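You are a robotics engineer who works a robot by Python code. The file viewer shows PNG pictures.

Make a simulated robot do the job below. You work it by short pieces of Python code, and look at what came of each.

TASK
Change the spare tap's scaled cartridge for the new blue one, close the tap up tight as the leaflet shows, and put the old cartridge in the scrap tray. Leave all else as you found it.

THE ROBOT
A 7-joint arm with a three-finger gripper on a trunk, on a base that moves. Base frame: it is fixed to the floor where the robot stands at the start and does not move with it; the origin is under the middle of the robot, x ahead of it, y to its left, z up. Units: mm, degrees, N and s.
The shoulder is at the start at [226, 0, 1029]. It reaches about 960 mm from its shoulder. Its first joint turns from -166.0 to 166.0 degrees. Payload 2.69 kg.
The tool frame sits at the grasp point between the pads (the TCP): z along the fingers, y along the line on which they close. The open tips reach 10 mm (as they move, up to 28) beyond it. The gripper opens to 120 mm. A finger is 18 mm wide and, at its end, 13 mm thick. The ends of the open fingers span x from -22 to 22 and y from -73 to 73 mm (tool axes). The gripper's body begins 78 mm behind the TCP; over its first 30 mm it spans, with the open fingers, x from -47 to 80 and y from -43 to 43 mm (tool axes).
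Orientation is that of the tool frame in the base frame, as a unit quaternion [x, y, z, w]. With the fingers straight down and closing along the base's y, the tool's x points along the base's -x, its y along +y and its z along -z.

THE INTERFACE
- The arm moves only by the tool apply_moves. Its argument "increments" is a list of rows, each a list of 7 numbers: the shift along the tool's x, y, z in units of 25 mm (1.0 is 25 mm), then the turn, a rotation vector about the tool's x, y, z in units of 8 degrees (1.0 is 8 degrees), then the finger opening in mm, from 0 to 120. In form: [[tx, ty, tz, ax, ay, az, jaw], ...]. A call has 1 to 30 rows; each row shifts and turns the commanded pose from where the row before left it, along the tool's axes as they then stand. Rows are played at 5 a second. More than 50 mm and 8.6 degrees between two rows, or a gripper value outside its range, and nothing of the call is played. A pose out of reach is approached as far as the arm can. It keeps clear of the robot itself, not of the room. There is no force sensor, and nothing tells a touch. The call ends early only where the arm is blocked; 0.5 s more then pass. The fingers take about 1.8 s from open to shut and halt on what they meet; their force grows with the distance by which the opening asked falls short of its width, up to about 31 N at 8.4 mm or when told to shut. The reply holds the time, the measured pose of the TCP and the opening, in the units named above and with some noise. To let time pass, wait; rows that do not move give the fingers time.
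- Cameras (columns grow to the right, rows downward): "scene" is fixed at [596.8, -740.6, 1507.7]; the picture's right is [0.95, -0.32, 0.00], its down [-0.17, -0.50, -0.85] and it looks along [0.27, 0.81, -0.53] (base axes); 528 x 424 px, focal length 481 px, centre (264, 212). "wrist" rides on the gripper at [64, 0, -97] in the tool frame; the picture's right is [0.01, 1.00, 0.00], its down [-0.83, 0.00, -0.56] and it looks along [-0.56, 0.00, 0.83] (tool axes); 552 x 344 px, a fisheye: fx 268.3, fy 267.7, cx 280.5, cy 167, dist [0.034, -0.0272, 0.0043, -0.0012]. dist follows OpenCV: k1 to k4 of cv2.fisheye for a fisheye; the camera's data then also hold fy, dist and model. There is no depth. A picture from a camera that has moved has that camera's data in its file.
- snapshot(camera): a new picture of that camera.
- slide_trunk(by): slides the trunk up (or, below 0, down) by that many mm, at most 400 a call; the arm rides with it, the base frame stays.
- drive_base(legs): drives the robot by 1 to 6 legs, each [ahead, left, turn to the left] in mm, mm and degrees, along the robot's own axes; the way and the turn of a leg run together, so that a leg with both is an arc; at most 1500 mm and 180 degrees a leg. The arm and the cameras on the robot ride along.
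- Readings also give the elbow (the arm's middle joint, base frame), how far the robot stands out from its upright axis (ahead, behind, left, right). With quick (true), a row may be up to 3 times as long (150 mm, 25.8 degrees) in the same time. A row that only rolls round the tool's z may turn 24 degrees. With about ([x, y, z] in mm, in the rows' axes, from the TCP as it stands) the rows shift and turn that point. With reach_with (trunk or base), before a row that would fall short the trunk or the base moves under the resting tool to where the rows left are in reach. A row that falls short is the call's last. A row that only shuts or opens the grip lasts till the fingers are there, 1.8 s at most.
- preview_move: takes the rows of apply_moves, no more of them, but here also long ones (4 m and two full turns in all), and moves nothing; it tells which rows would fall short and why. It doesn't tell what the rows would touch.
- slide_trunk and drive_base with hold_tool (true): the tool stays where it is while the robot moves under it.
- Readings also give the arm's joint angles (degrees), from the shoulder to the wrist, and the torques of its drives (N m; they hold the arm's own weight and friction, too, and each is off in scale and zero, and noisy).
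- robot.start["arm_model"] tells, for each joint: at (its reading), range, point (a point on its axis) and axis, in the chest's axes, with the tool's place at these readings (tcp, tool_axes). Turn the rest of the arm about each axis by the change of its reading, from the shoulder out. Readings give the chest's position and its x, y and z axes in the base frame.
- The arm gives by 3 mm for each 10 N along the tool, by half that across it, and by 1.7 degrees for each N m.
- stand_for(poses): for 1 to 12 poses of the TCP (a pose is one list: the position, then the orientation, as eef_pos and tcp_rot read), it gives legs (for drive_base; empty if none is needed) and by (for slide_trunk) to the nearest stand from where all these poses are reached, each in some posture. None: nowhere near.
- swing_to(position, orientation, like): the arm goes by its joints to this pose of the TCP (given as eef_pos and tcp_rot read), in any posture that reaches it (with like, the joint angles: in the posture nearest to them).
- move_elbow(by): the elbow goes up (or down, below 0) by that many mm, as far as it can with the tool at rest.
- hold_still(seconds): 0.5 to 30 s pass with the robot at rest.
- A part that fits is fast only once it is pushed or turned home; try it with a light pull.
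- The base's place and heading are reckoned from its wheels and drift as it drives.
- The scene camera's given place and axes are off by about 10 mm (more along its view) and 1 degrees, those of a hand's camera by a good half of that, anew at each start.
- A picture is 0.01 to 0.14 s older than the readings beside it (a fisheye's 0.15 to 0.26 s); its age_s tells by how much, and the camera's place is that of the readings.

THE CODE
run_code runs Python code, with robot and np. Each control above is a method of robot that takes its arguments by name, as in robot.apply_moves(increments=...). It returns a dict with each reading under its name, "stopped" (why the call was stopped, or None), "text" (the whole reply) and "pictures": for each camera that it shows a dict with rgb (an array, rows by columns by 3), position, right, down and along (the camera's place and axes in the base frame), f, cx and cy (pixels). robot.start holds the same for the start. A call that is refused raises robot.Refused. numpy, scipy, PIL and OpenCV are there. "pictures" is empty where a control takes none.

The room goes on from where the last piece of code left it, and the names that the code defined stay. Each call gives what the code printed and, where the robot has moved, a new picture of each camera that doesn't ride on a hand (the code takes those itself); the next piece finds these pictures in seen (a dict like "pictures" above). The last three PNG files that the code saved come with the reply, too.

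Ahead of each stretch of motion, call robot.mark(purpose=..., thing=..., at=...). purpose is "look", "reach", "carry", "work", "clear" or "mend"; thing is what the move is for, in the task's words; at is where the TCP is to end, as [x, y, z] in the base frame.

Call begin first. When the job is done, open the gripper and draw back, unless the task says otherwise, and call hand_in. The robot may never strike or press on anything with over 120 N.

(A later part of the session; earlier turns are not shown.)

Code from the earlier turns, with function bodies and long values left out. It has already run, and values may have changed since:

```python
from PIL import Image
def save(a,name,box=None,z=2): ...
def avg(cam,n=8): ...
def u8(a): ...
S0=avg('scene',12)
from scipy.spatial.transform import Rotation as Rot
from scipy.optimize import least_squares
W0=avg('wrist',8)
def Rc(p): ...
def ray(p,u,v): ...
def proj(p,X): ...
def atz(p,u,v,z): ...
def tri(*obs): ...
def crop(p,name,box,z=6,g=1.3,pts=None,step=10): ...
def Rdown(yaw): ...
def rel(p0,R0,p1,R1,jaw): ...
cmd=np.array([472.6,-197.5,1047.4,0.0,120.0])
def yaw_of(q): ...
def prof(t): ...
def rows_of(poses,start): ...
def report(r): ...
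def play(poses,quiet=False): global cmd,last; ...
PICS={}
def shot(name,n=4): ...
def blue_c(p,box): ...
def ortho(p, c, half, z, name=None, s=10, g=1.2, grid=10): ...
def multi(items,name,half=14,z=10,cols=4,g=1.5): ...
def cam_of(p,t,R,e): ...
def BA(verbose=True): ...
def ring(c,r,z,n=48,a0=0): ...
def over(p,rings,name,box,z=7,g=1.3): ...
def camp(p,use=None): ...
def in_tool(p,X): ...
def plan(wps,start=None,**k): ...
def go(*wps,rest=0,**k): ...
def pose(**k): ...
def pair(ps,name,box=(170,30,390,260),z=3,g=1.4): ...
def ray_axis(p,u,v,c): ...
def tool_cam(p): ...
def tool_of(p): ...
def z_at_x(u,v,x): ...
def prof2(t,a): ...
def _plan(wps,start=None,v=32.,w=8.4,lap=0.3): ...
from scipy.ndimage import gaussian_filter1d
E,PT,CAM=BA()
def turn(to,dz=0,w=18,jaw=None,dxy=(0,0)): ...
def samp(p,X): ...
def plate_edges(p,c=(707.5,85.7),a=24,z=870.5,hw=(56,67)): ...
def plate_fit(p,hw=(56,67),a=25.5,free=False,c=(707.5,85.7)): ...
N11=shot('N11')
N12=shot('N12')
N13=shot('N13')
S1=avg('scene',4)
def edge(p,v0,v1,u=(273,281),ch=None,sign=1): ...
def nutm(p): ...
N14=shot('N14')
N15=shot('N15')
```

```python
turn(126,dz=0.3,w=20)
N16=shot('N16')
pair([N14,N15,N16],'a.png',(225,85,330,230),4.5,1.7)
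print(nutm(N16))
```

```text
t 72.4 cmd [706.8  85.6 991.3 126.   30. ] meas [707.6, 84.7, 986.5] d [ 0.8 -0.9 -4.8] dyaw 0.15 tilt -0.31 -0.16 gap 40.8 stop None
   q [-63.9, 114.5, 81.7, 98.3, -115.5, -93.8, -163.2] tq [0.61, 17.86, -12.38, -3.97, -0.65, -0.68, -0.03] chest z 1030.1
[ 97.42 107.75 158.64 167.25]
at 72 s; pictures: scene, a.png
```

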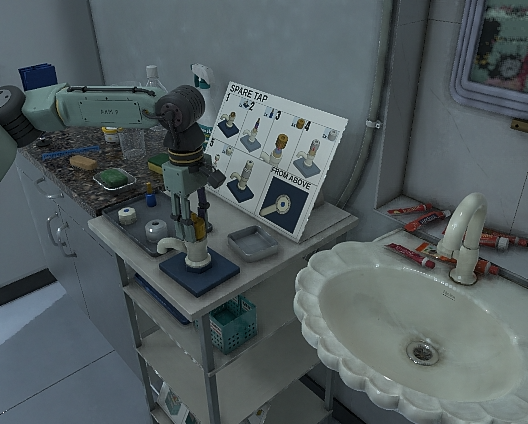

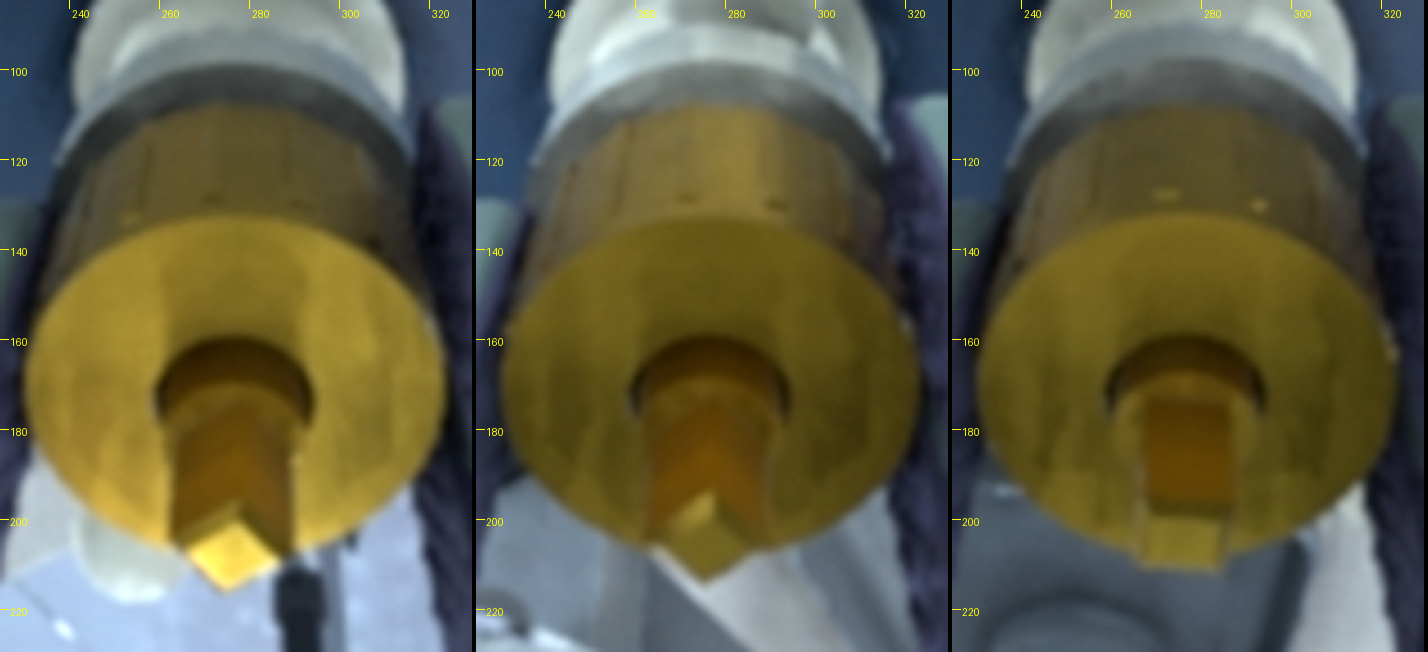

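```python
play([pose(z=987.5,jaw=54),pose(z=987.5,jaw=54)],quiet=True)
turn(-190,w=23)
play([pose(jaw=30)])
N17=shot('N17')
turn(-30,dz=3.5,w=21)
N18=shot('N18')
pair([N16,N17,N18],'a.png',(225,85,330,230),4.5,1.7)
print(nutm(N17),nutm(N18))
```

```text
t 76.8 cmd [ 706.8   85.6  987.5 -190.    54. ] meas [705.1, 84.2, 986.7] d [-1.7 -1.4 -0.8] dyaw 0.02 tilt 0.10 0.12 gap 53.5 stop None
   q [-61.2, 104.0, 73.5, 98.2, -106.7, -104.0, 148.9] tq [0.9, 15.76, -10.39, -1.49, 0.07, -0.03, 0.07] chest z 1030.9
t 77.8 cmd [ 706.8   85.6  987.5 -190.    30. ] meas [705.6, 86.6, 987.0] d [-1.2  1.  -0.5] dyaw -0.10 tilt -0.02 0.23 gap 40.8 stop None
   q [-61.2, 104.1, 73.5, 98.2, -106.6, -104.0, 149.1] tq [1.52, 15.86, -10.23, -1.1, -0.65, 0.35, 0.06] chest z 1030.9
t 80.0 cmd [706.8  85.6 991.  -30.   30. ] meas [706.8, 86.1, 988.8] d [ 0.   0.5 -2.2] dyaw 0.20 tilt -0.08 -0.14 gap 40.8 stop None
   q [-63.5, 113.0, 80.3, 98.1, -114.3, -95.4, -8.0] tq [0.06, 18.16, -12.1, -4.65, 0.28, -0.07, 0.01] chest z 1026.9
[ 97.01 107.04 158.7  167.31] [ 96.6  107.06 158.72 166.22]
at 80 s; pictures: scene, a.png
```

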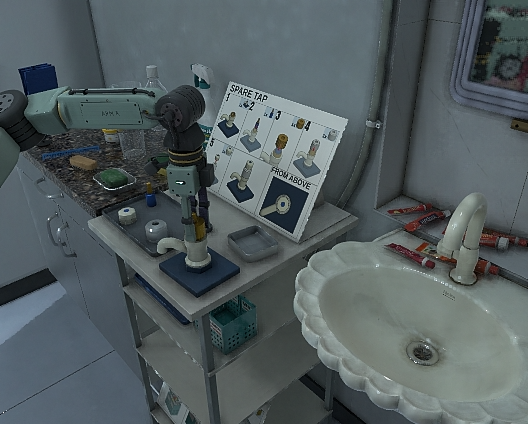

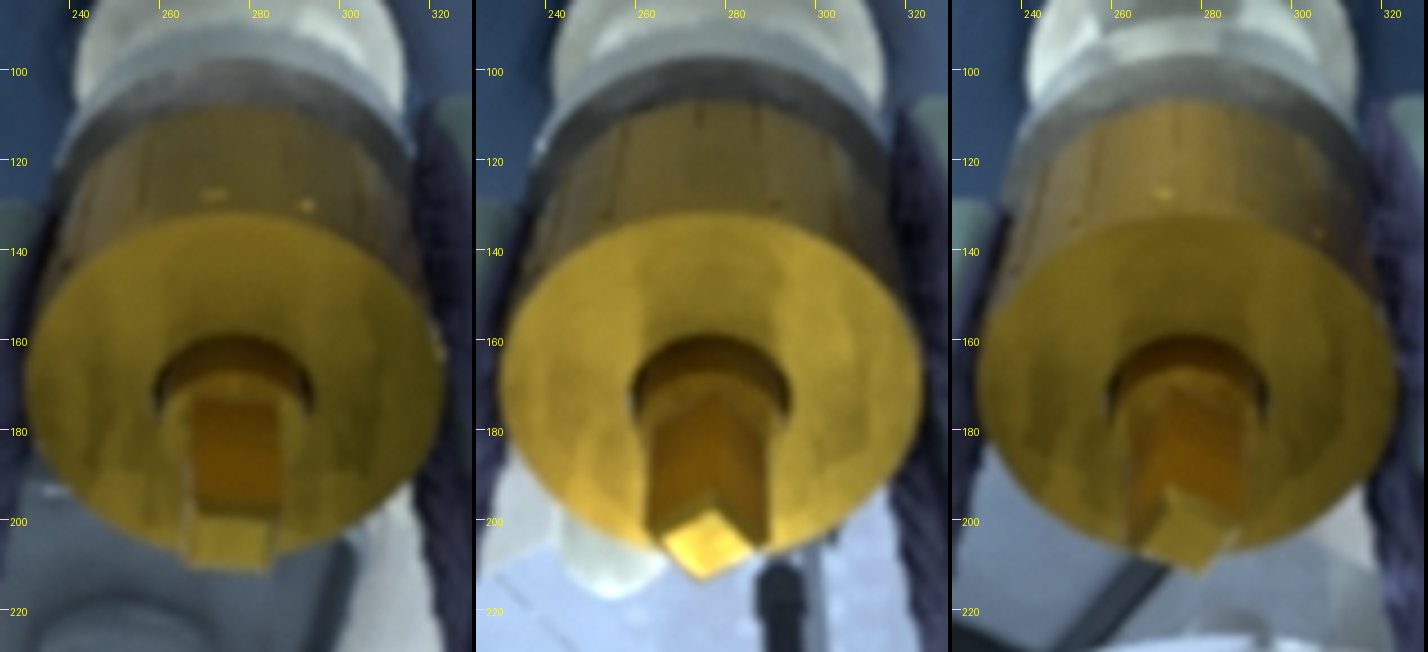

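```python
turn(126,dz=0.7,w=21)
N19=shot('N19')
pair([N17,N18,N19],'a.png',(225,85,330,230),4.5,1.7)
print(nutm(N19))
```

```text
t 82.1 cmd [706.8  85.6 991.7 126.   30. ] meas [705.9, 86.2, 991.5] d [-0.9  0.6 -0.2] dyaw -0.00 tilt -0.00 0.26 gap 40.8 stop None
   q [-63.3, 114.0, 80.9, 97.7, -115.0, -95.2, -163.4] tq [0.52, 16.19, -10.42, -3.38, -0.3, 0.11, 0.03] chest z 1028.7
[ 95.55 107.1  158.81 163.53]
at 82 s; pictures: scene, a.png
```

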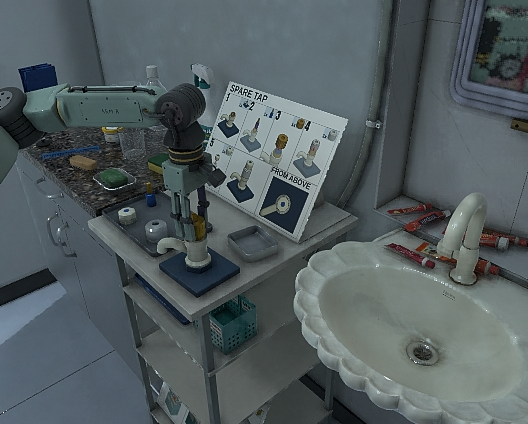

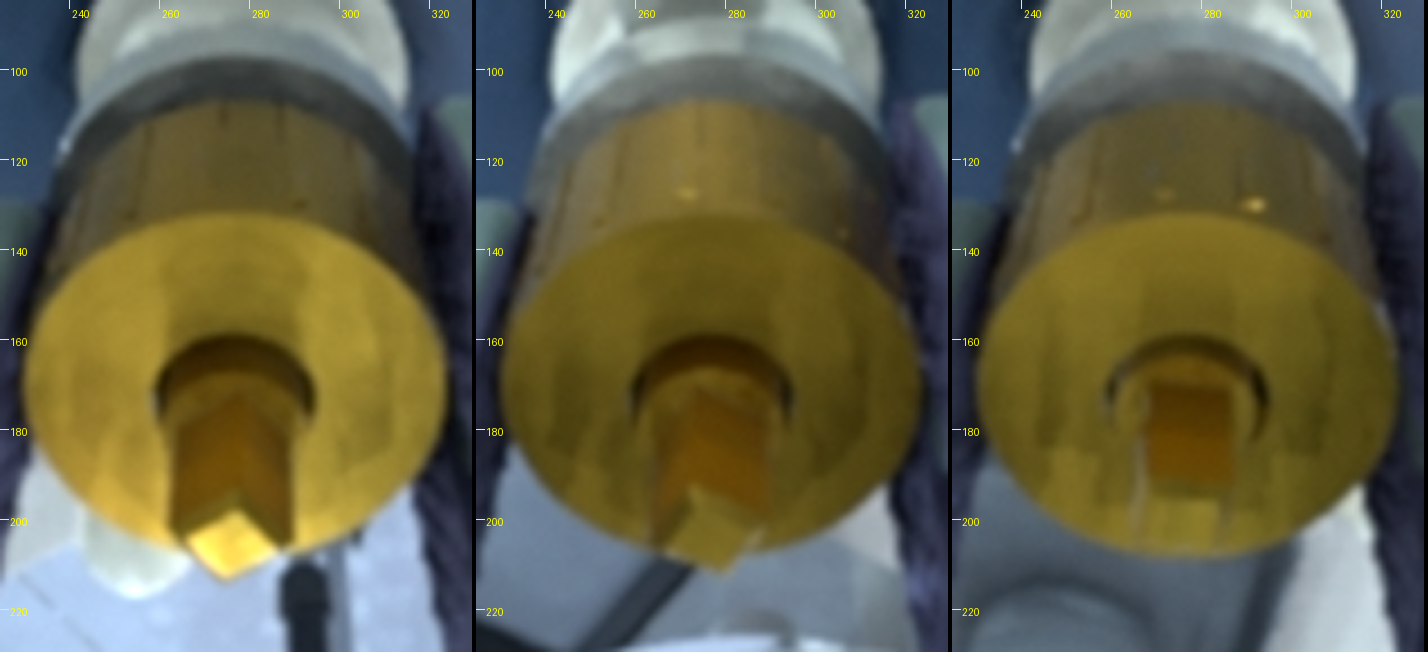

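```python
c0=cam_of(W0,np.zeros(3),Rot.identity(),E)
print(z_at_x(277,107.1,20.2),z_at_x(277,93.3,24),z_at_x(277,131.5,20.2))
NUT_OFF=cmd.copy()
robot.mark(purpose="carry",thing="the brass nut, to the parts tray",at=[663,319,891])
go((None,None,1030,None,None,9),(None,None,1066,None,None,20,.4),(663,319,1045,119,None,38,.35),(663,319,900,None,None,28,.5),(None,None,892,None,None,4,.4),rest=1)
N20=shot('N20'); S2=avg('scene',6)
crop(N20,'a.png',(0,0,552,344),2.6,1.4,step=20)
crop(S2,'b.png',(110,160,250,305),7,1.4)
```

```text
[20.2   0.09 30.75] [24.   -0.03 41.5 ] [20.2   0.39  2.74]
t 86.4 cmd [663. 319. 892. 119.  30.] meas [663.1, 319.2, 891.4] d [ 0.1  0.2 -0.6] dyaw 0.23 tilt 0.04 0.16 gap 40.8 stop None
   q [-82.8, 99.4, 84.7, 92.1, -99.6, -94.9, -129.2] tq [1.09, 17.8, -10.12, -1.01, 0.05, 0.13, 0.03] chest z 1027.9
at 86 s; pictures: scene, a.png, b.png
```

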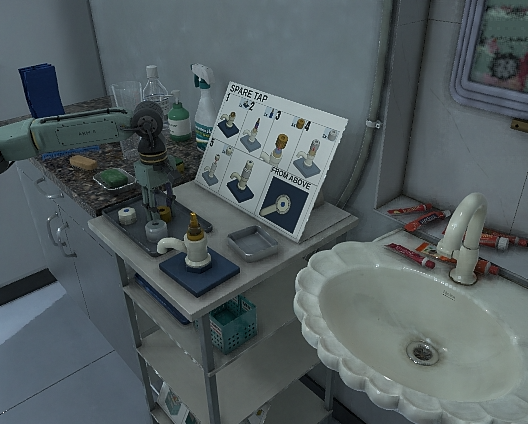

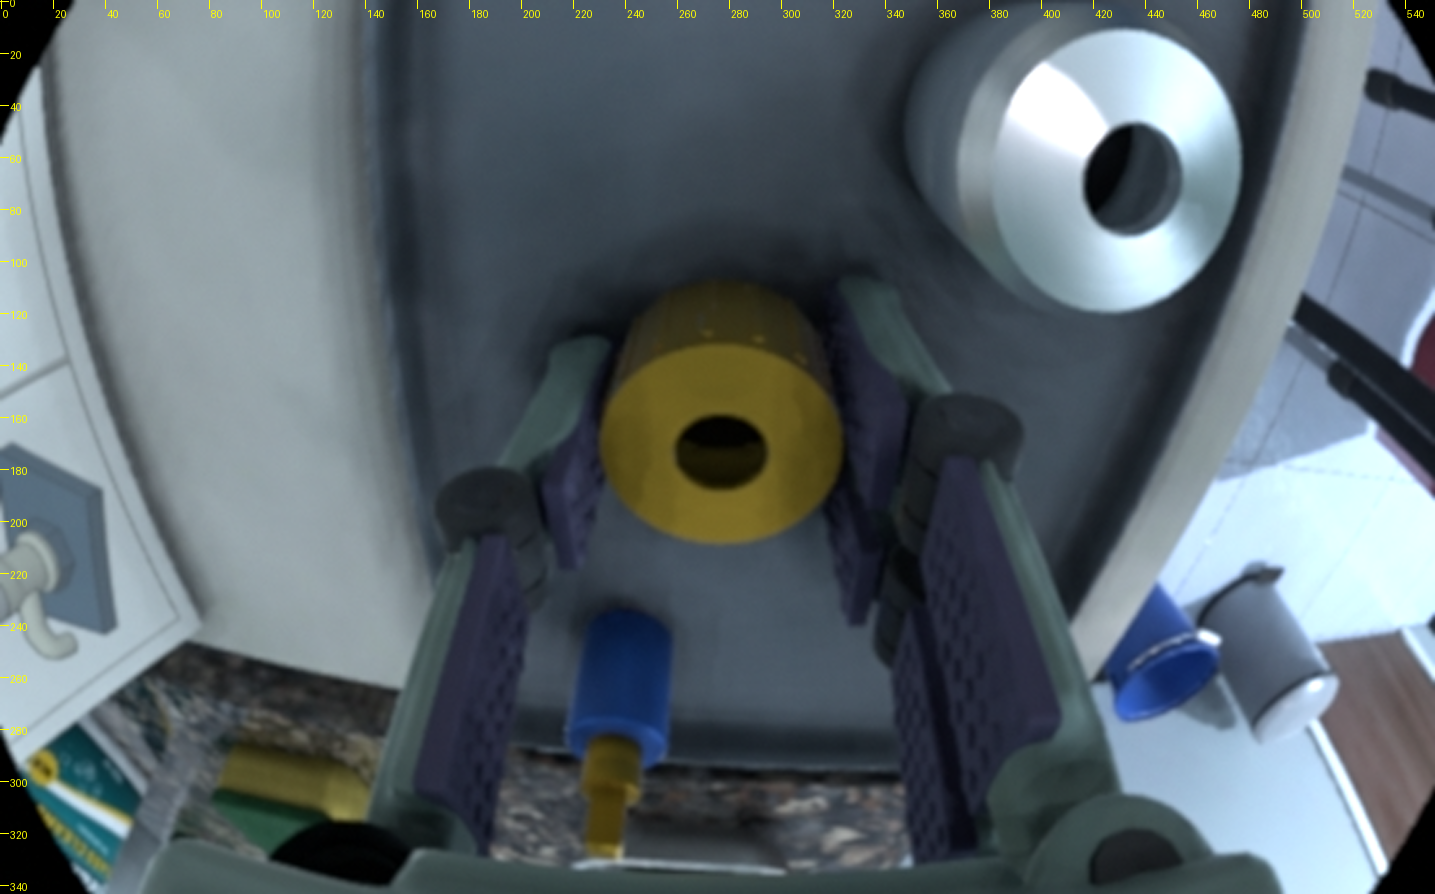

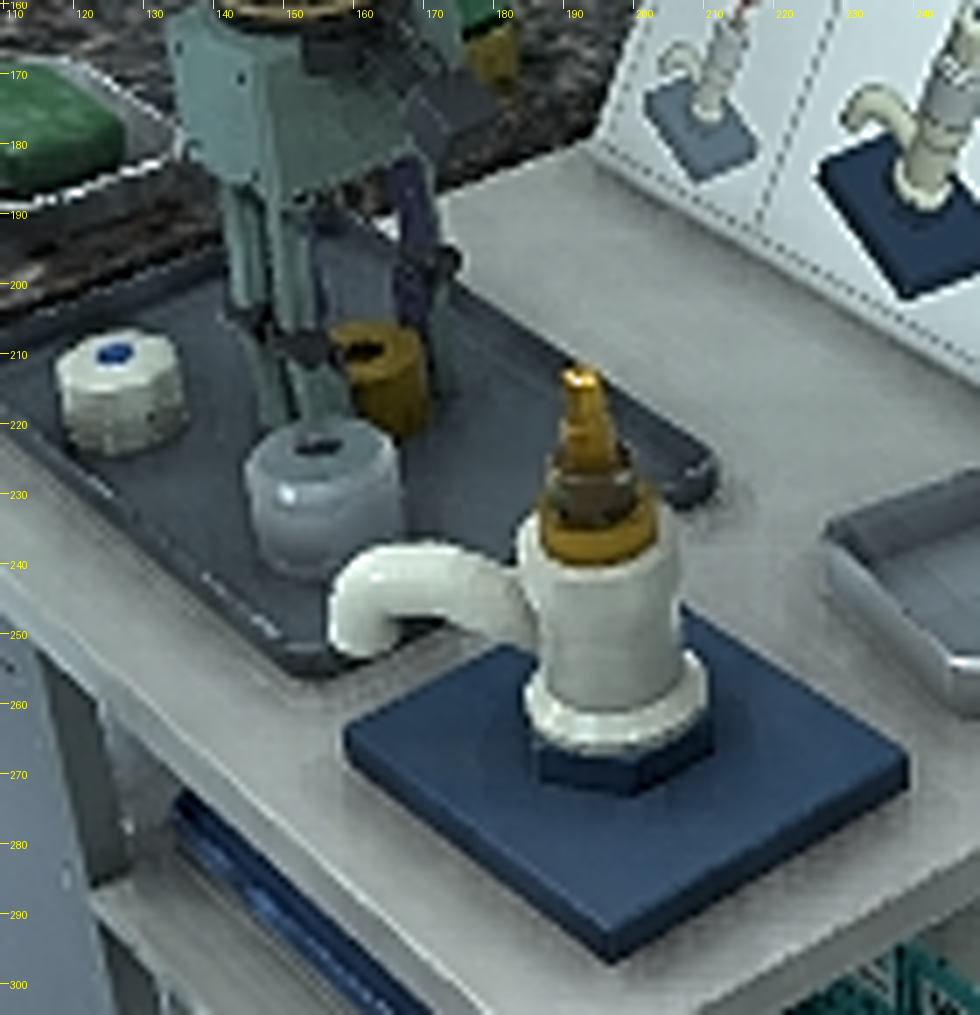

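```python
play([pose(z=890),pose(z=889.2),pose(z=889.2)])
NUT_TRAY=cmd.copy()
robot.mark(purpose="clear",thing="the brass nut",at=[663,319,950])
play([pose(jaw=54)])
N21=shot('N21')
robot.mark(purpose="reach",thing="the old scaled cartridge",at=[707,85.5,990])
go((None,None,1062,None,None,32),(706.7,85.5,1062,119.3,44,40,.55),(706.7,85.5,1035,None,None,14,.5),rest=1)
O0=shot('O0'); CAM['O0']=camp(O0)
pair([N20,N21],'a.png')
crop(O0,'b.png',(220,55,330,165),9,1.4)
```

```text
t 87.4 cmd [663.  319.  889.2 119.   30. ] meas [662.6, 318.8, 891.3] d [-0.4 -0.2  2.1] dyaw 0.07 tilt 0.10 0.06 gap 40.8 stop None
   q [-82.9, 99.3, 84.7, 92.2, -99.5, -94.9, -129.3] tq [0.9, 15.58, -7.98, -0.62, -0.11, 0.05, 0.06] chest z 1027.8
t 88.0 cmd [663.  319.  889.2 119.   54. ] meas [662.9, 319.0, 890.9] d [-0.1  0.   1.7] dyaw 0.07 tilt 0.00 -0.00 gap 53.6 stop None
   q [-82.9, 99.2, 84.7, 92.2, -99.5, -94.9, -129.3] tq [0.51, 15.44, -8.06, -0.46, 0.01, -0.01, 0.08] chest z 1027.8
t 91.2 cmd [ 706.7   85.5 1035.   119.3   44. ] meas [706.8, 84.8, 1035.6] d [ 0.1 -0.7  0.6] dyaw -0.13 tilt 0.12 -0.20 gap 43.5 stop None
   q [-62.4, 115.4, 76.8, 93.6, -116.8, -100.3, -155.8] tq [0.16, 15.08, -9.48, -3.5, 0.06, 0.03, 0.06] chest z 1028.0
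at 91 s; pictures: scene, a.png, b.png
```

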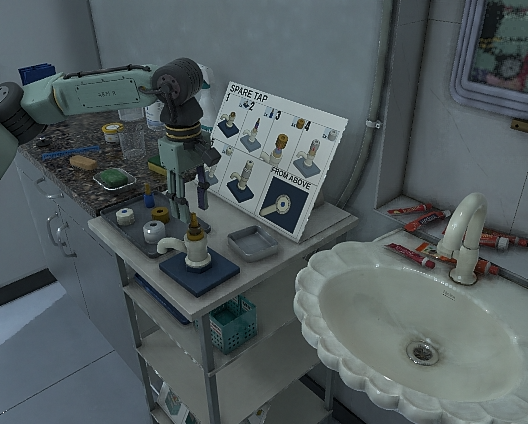

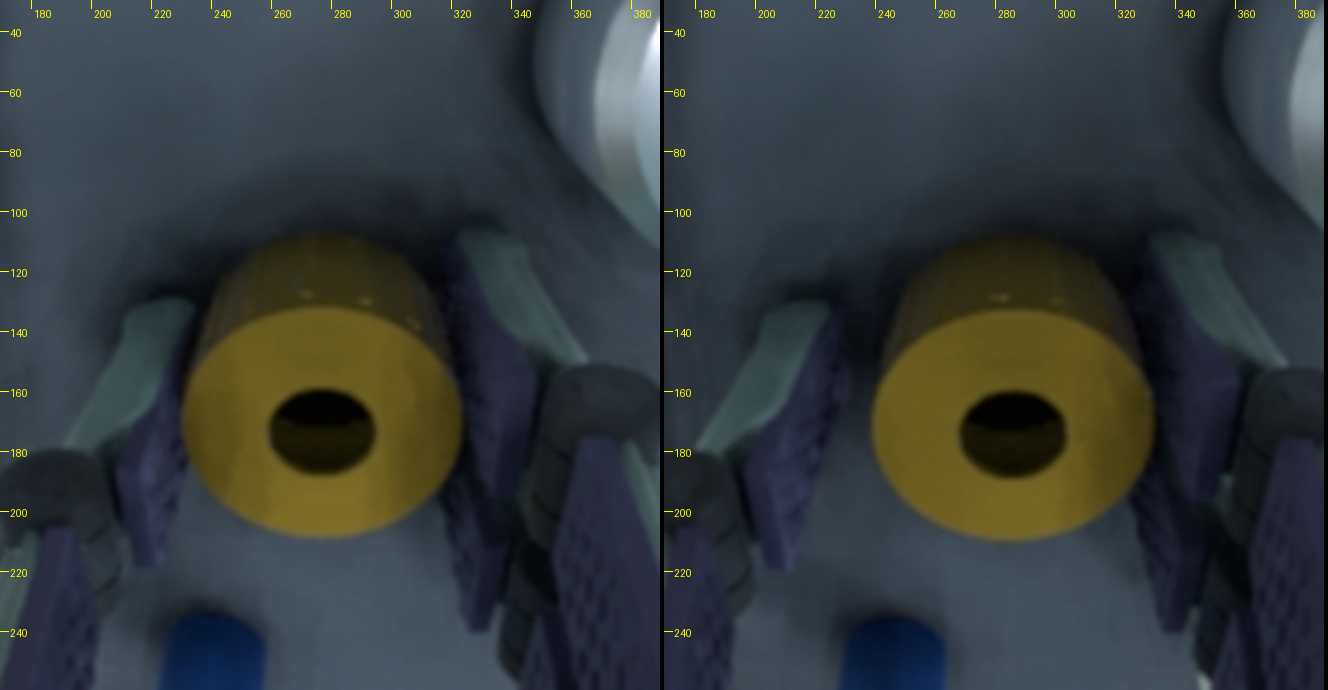

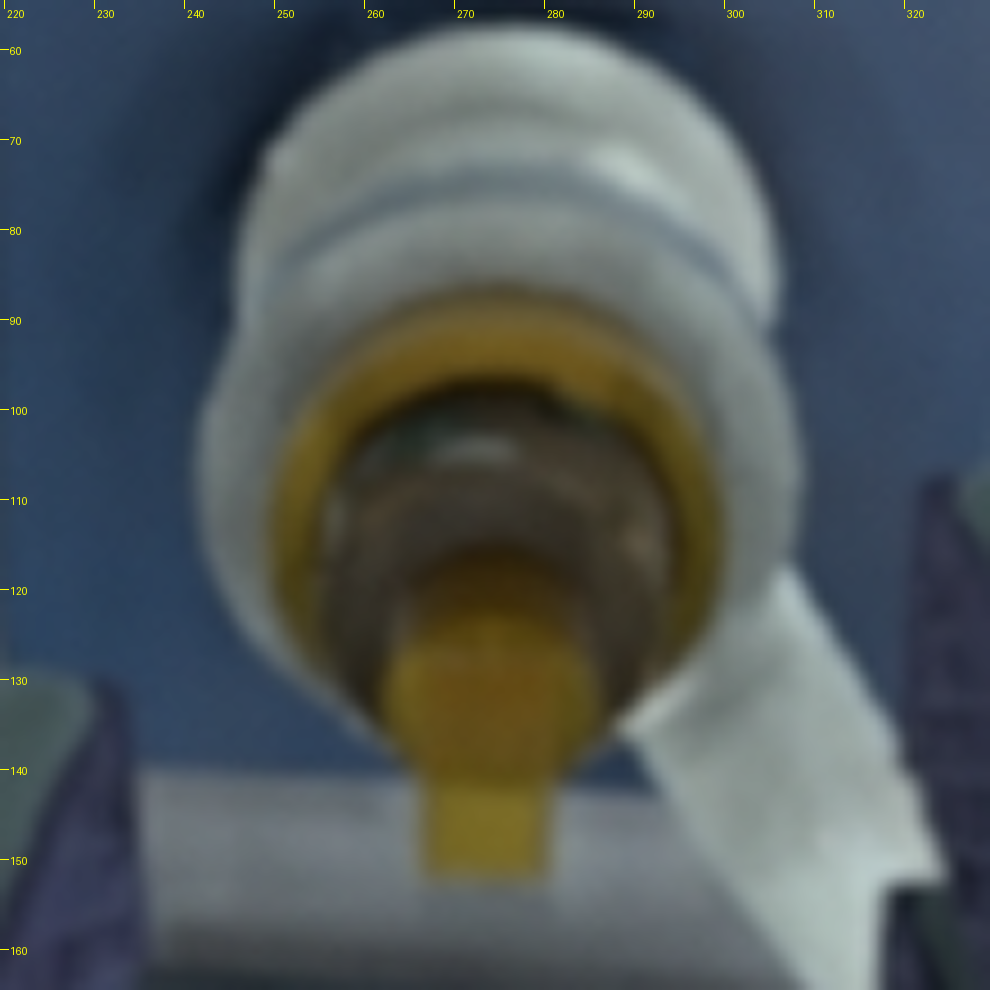

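```python
def zx(u,v,x=0): return z_at_x(u,v,x)
print('stem top',zx(273.6,146.6),'collar top',zx(274,132),'body top near edge',zx(274,106,12.3),'neck top near',zx(274.5,91,17),'neck bottom',zx(275,86.5,17), 'shoulder',zx(275,76.7,24))
print(plate_fit(CAM['O0'],a=29,hw=(58,68),c=(706.5,85.3)))
t,R=tool_of(O0); AXo=t+R.apply(zx(273.6,146.6)); print(AXo)
over(CAM['O0'],[ring(AXo,5.66,1003,4,29.3+45),ring(AXo,6.7,987),ring(AXo,12.3,974),ring(AXo,17,960),ring(AXo,17,950),ring(AXo,23,950)],'a.png',(230,65,320,160),10,1.8)
```

```text
stem top [ 0.   -1.62 26.56] collar top [ 0.   -1.76 43.89] body top near edge [12.3  -1.9  53.63] neck top near [17.   -1.88 68.32] neck bottom [17.   -1.75 78.54] shoulder [24.   -1.72 77.58]
(array([707.49,  87.82,  25.86,  58.29,  68.38]), array([24,  6, 13, 25]), np.float64(0.57))
[ 707.82   85.46 1009.13]
at 91 s; pictures: a.png
```

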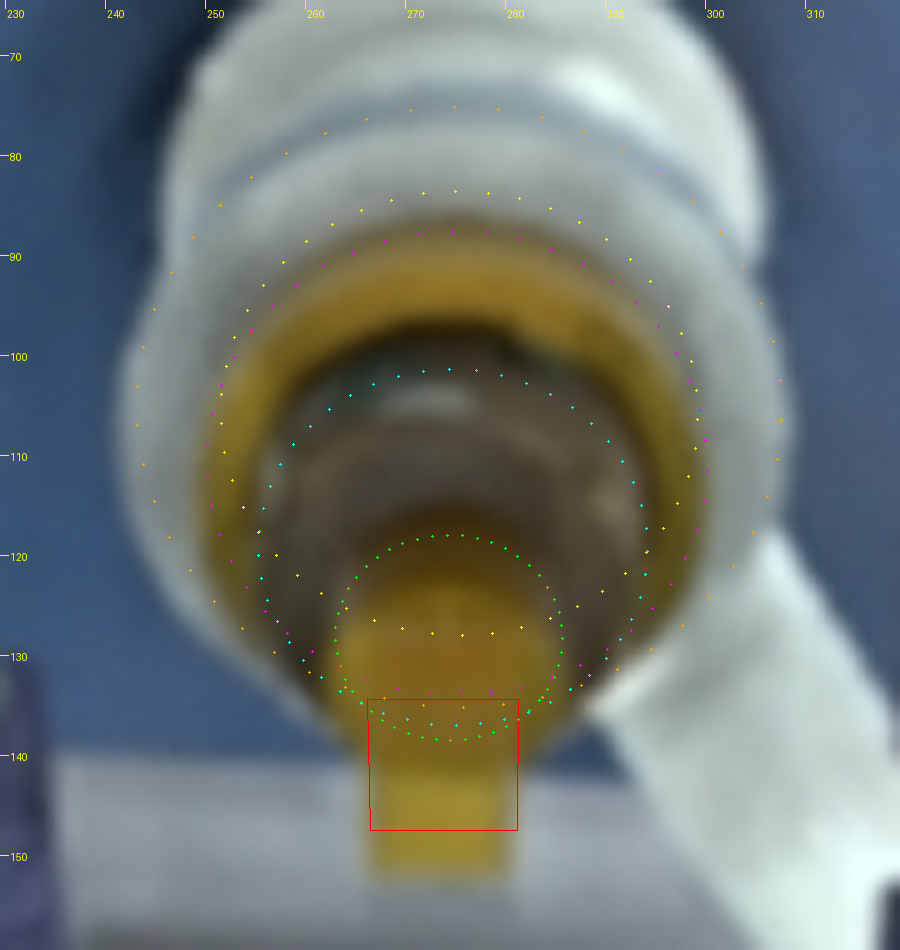

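```python
def plate_fit(p,hw=(58,68),a=27,c=(707,86),z=870.5,show=None):
    x=np.array([*c,a],float)
    for it in range(3):
        P=plate_edges(p,a=x[2],hw=hw,c=x[:2],z=z)
        def f(x):
            an=np.radians(x[2]+90*P[:,0]); h=np.where(P[:,0]%2==0,hw[0],hw[1])
            return np.r_[(P[:,1]-x[0])*np.cos(an)+(P[:,2]-x[1])*np.sin(an)-h,(x[:2]-c)*.01]
        s=least_squares(f,x,loss='cauchy',f_scale=.4); x=s.x
    return x,np.bincount(P[:,0].astype(int),minlength=4),np.median(np.abs(s.fun)).round(2)
for n in ('H0','H1','N0','N2','N3','N4','N5','N7','N9','N10','N12','N13','N15','N16','N18','N19','O0'):
    CAM[n]=camp(PICS[n]); print(n,PICS[n]['cmd'][3],*plate_fit(CAM[n]))
o=[ortho(CAM[n],(707,86),110,870.5,None,s=3) for n in ('N19','O0')]
Image.fromarray(u8(np.hstack(o)*1.5)).save('b.png')
S1=avg('scene',6); pair([S2,S1],'a.png',(140,190,250,305),6)
```

```text
H0 24.0 [707.55  84.58  25.34] [ 9 16 23 25] 0.2
H1 24.0 [706.57  85.77  25.92] [ 4  5 24 21] 0.06
N0 -156.0 [708.15  85.03  25.17] [25 25  6 21] 0.22
N2 -156.0 [706.63  85.77  24.61] [25 23  0 19] 0.45
N3 -120.0 [708.29  85.26  26.3 ] [20 22  4  9] 0.39
N4 24.0 [708.64  85.25  28.73] [ 0  8 24 20] 0.08
N5 126.0 [706.42  86.51  29.47] [20  0 10 16] 0.1
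N7 -190.00000000000003 [706.19  85.35  25.81] [20 11  5 22] 0.2
N9 19.999999999999996 [706.98  84.45  29.69] [ 0 11 24 19] 0.21
N10 125.99999999999999 [706.9   85.6   28.88] [21  0 12 13] 0.14
N12 -50.00000000000003 [706.86  87.63  26.6 ] [13 14 15  0] 0.47
N13 125.99999999999999 [706.57  85.63  29.29] [21  0 12 15] 0.17
N15 -10.00000000000001 [707.27  85.65  29.55] [ 6 19 21 11] 0.19
N16 125.99999999999999 [706.75  86.02  28.57] [21  0 13 15] 0.23
N18 -30.0 [706.69  87.3   28.02] [ 9 17 17  5] 0.47
N19 125.99999999999997 [706.79  85.63  27.18] [22  0 12 14] 0.17
O0 119.3 [707.94  87.57  25.85] [24  5 11 25] 0.14
at 91 s; pictures: b.png, a.png
```

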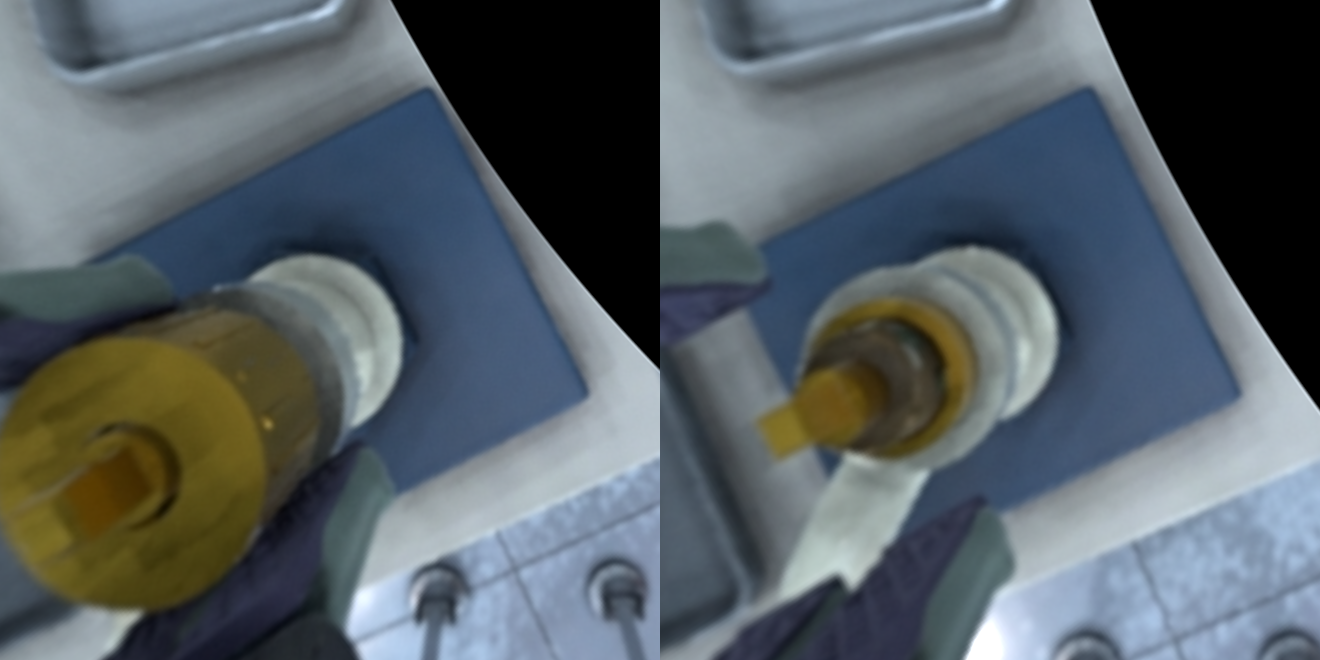

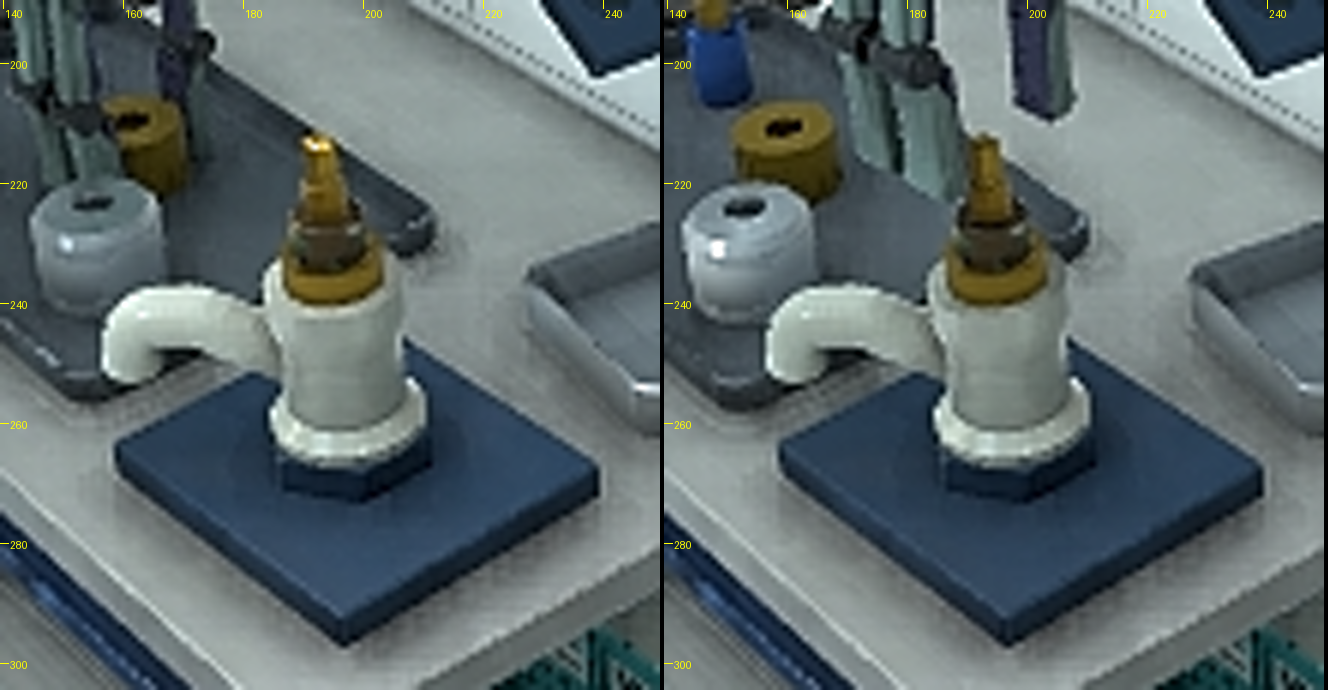

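```python
go((707.3,86.8,992,115.5,None,12),rest=3)
O1=shot('O1'); CAM['O1']=camp(O1); print(plate_fit(CAM['O1']))
crop(O1,'a.png',(210,85,345,220),7.5,1.8)
S1=avg('scene',6); crop(S1,'b.png',(160,185,230,265),12,1.5)
```

```text
t 92.9 cmd [707.3  86.8 992.  115.5  44. ] meas [706.7, 86.1, 991.9] d [-0.6 -0.7 -0.1] dyaw 0.08 tilt 0.22 -0.13 gap 43.5 stop None
   q [-63.0, 111.4, 79.0, 97.5, -113.1, -97.5, -153.9] tq [0.44, 15.6, -9.96, -2.69, -0.03, 0.0, 0.04] chest z 1028.0
(array([707.71,  86.43,  25.31]), array([19,  2, 15, 20]), np.float64(0.23))
at 93 s; pictures: scene, a.png, b.png
```

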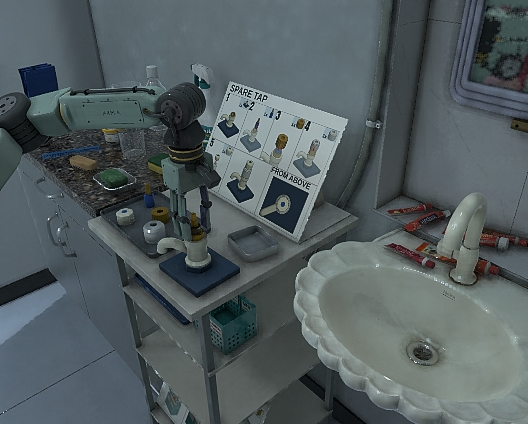

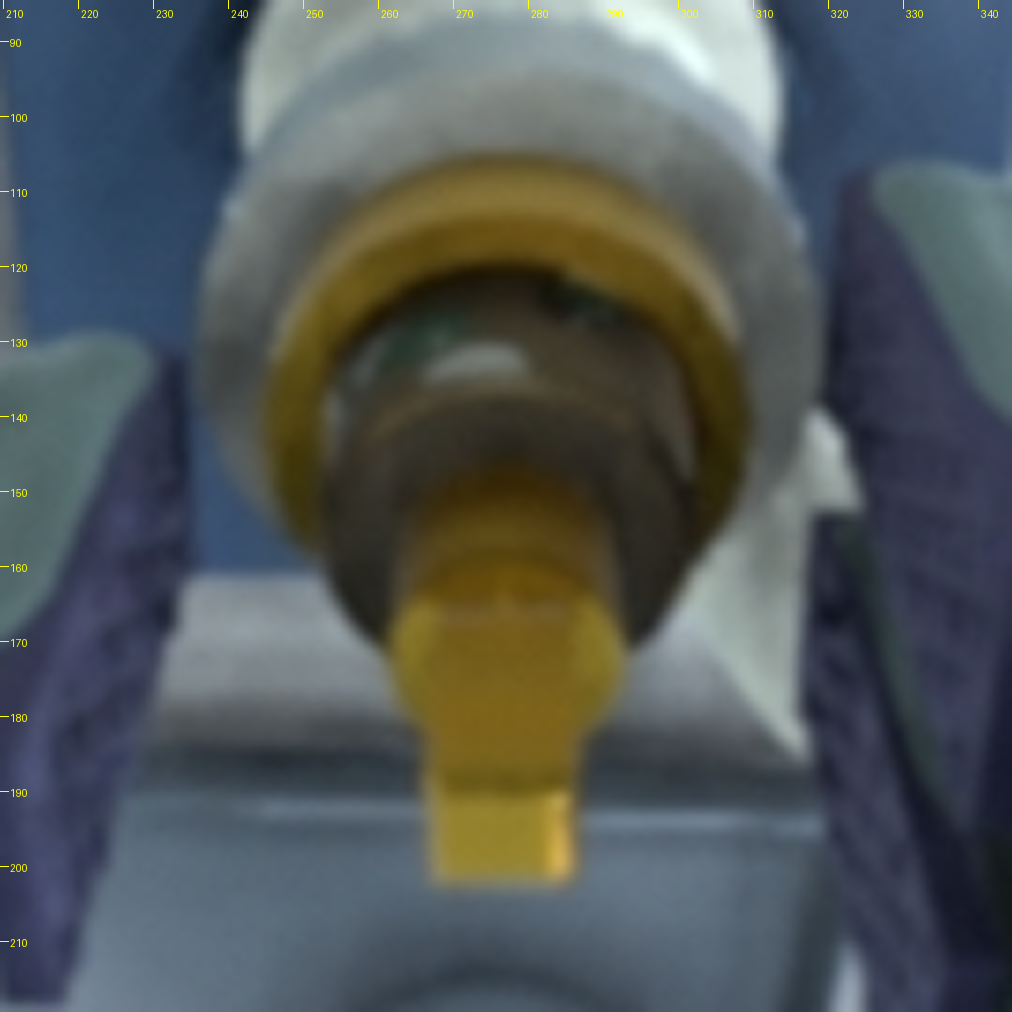

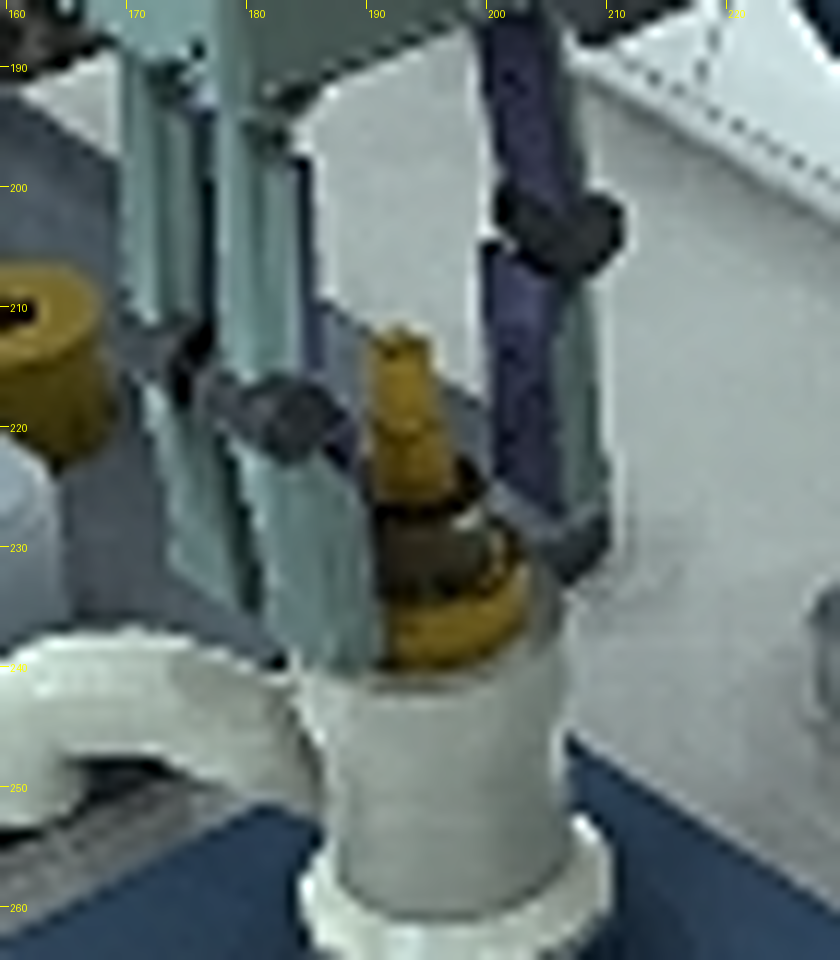

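```python
print('stem top',zx(276.5,195.3),'body top near',zx(276.7,136.5,12),'neck top near',zx(277,112.7,17),'neck bottom',zx(277,104.7,17),'bore near',zx(277,119.7,13))
play([pose(jaw=14),pose(jaw=14),pose(jaw=14)])
O2=shot('O2'); CART_ON=cmd.copy()
robot.mark(purpose="work",thing="pull the old cartridge out",at=[707,87,1030])
go((None,None,1002,None,None,3.5),rest=2)
O3=shot('O3')
pair([O1,O2,O3],'a.png',(225,85,330,220),4.5,1.8)
S1=avg('scene',6); crop(S1,'b.png',(160,185,230,265),12,1.5)
```

```text
stem top [  0.     0.33 -13.  ] body top near [12.    0.13 14.46] neck top near [17.    0.09 31.22] neck bottom [17.   -0.04 43.  ] bore near [13.    0.09 31.57]
t 94.3 cmd [707.3  86.8 992.  115.5  14. ] meas [706.7, 86.1, 991.9] d [-0.6 -0.7 -0.1] dyaw 0.08 tilt 0.22 -0.13 gap 24.5 stop None
   q [-63.0, 111.5, 79.0, 97.5, -113.1, -97.5, -153.9] tq [0.33, 15.71, -10.03, -2.93, -0.03, 0.03, 0.03] chest z 1028.0
t 95.6 cmd [ 707.3   86.8 1002.   115.5   14. ] meas [706.2, 86.4, 1002.2] d [-1.1 -0.4  0.2] dyaw 0.08 tilt 0.22 -0.13 gap 24.5 stop None
   q [-62.8, 112.0, 78.2, 96.7, -113.7, -98.4, -153.6] tq [0.35, 15.99, -9.69, -2.87, -0.02, 0.01, 0.05] chest z 1028.0
at 96 s; pictures: scene, a.png, b.png
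```

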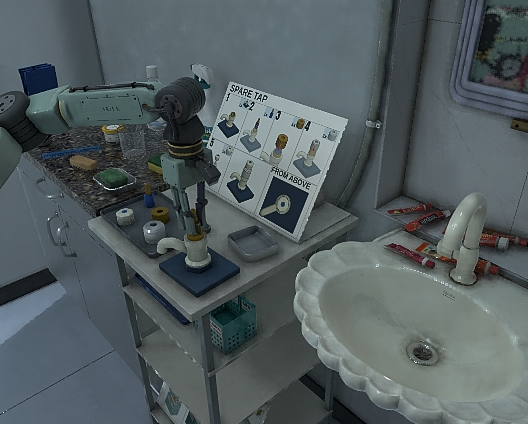

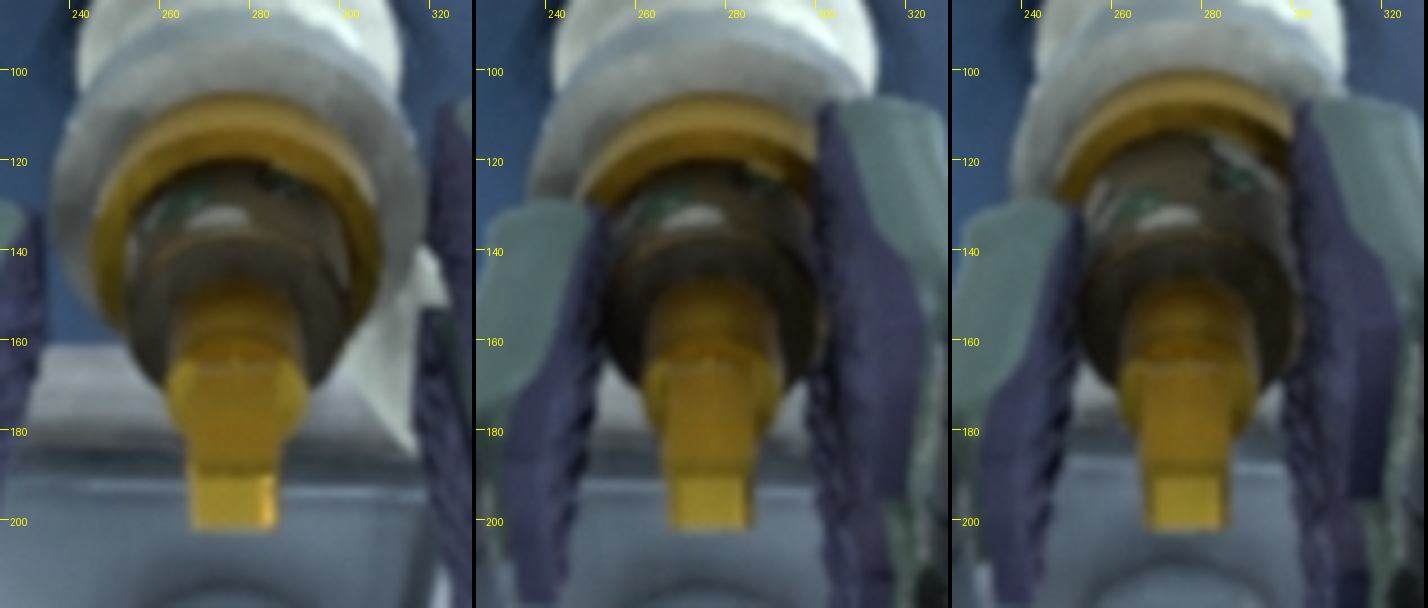

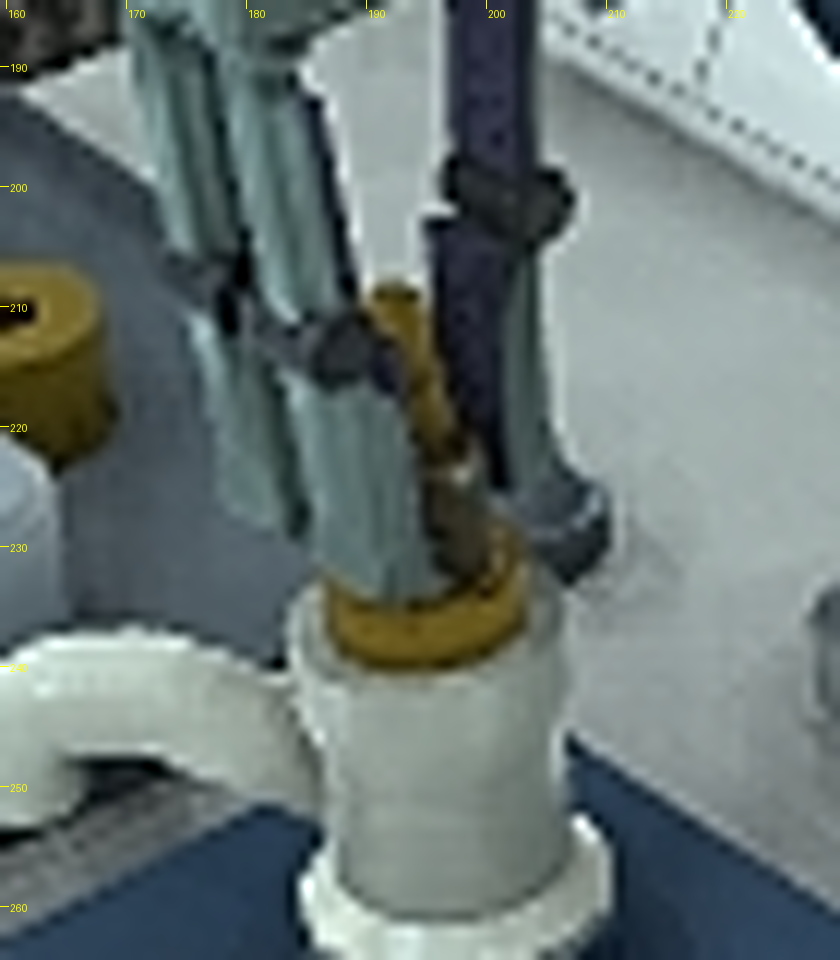

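```python
go((None,None,1019,None,None,7),rest=2)
O4=shot('O4')
pair([O3,O4],'a.png',(225,70,330,220),6,1.8)
o=[ortho(CAM[n],(848,132),75,884,'b.png' if n=='H0' else 'c.png',s=5,g=1.4) for n in ('H0','B')]
```

```text
t 96.9 cmd [ 707.3   86.8 1019.   115.5   14. ] meas [706.3, 85.7, 1017.8] d [-1.  -1.1 -1.2] dyaw 0.08 tilt 0.22 -0.13 gap 24.5 stop None
   q [-62.7, 113.9, 77.5, 95.0, -115.4, -99.4, -152.7] tq [0.76, 15.18, -9.66, -3.19, -0.02, -0.01, 0.01] chest z 1028.7
at 97 s; pictures: scene, a.png, b.png, c.png
```

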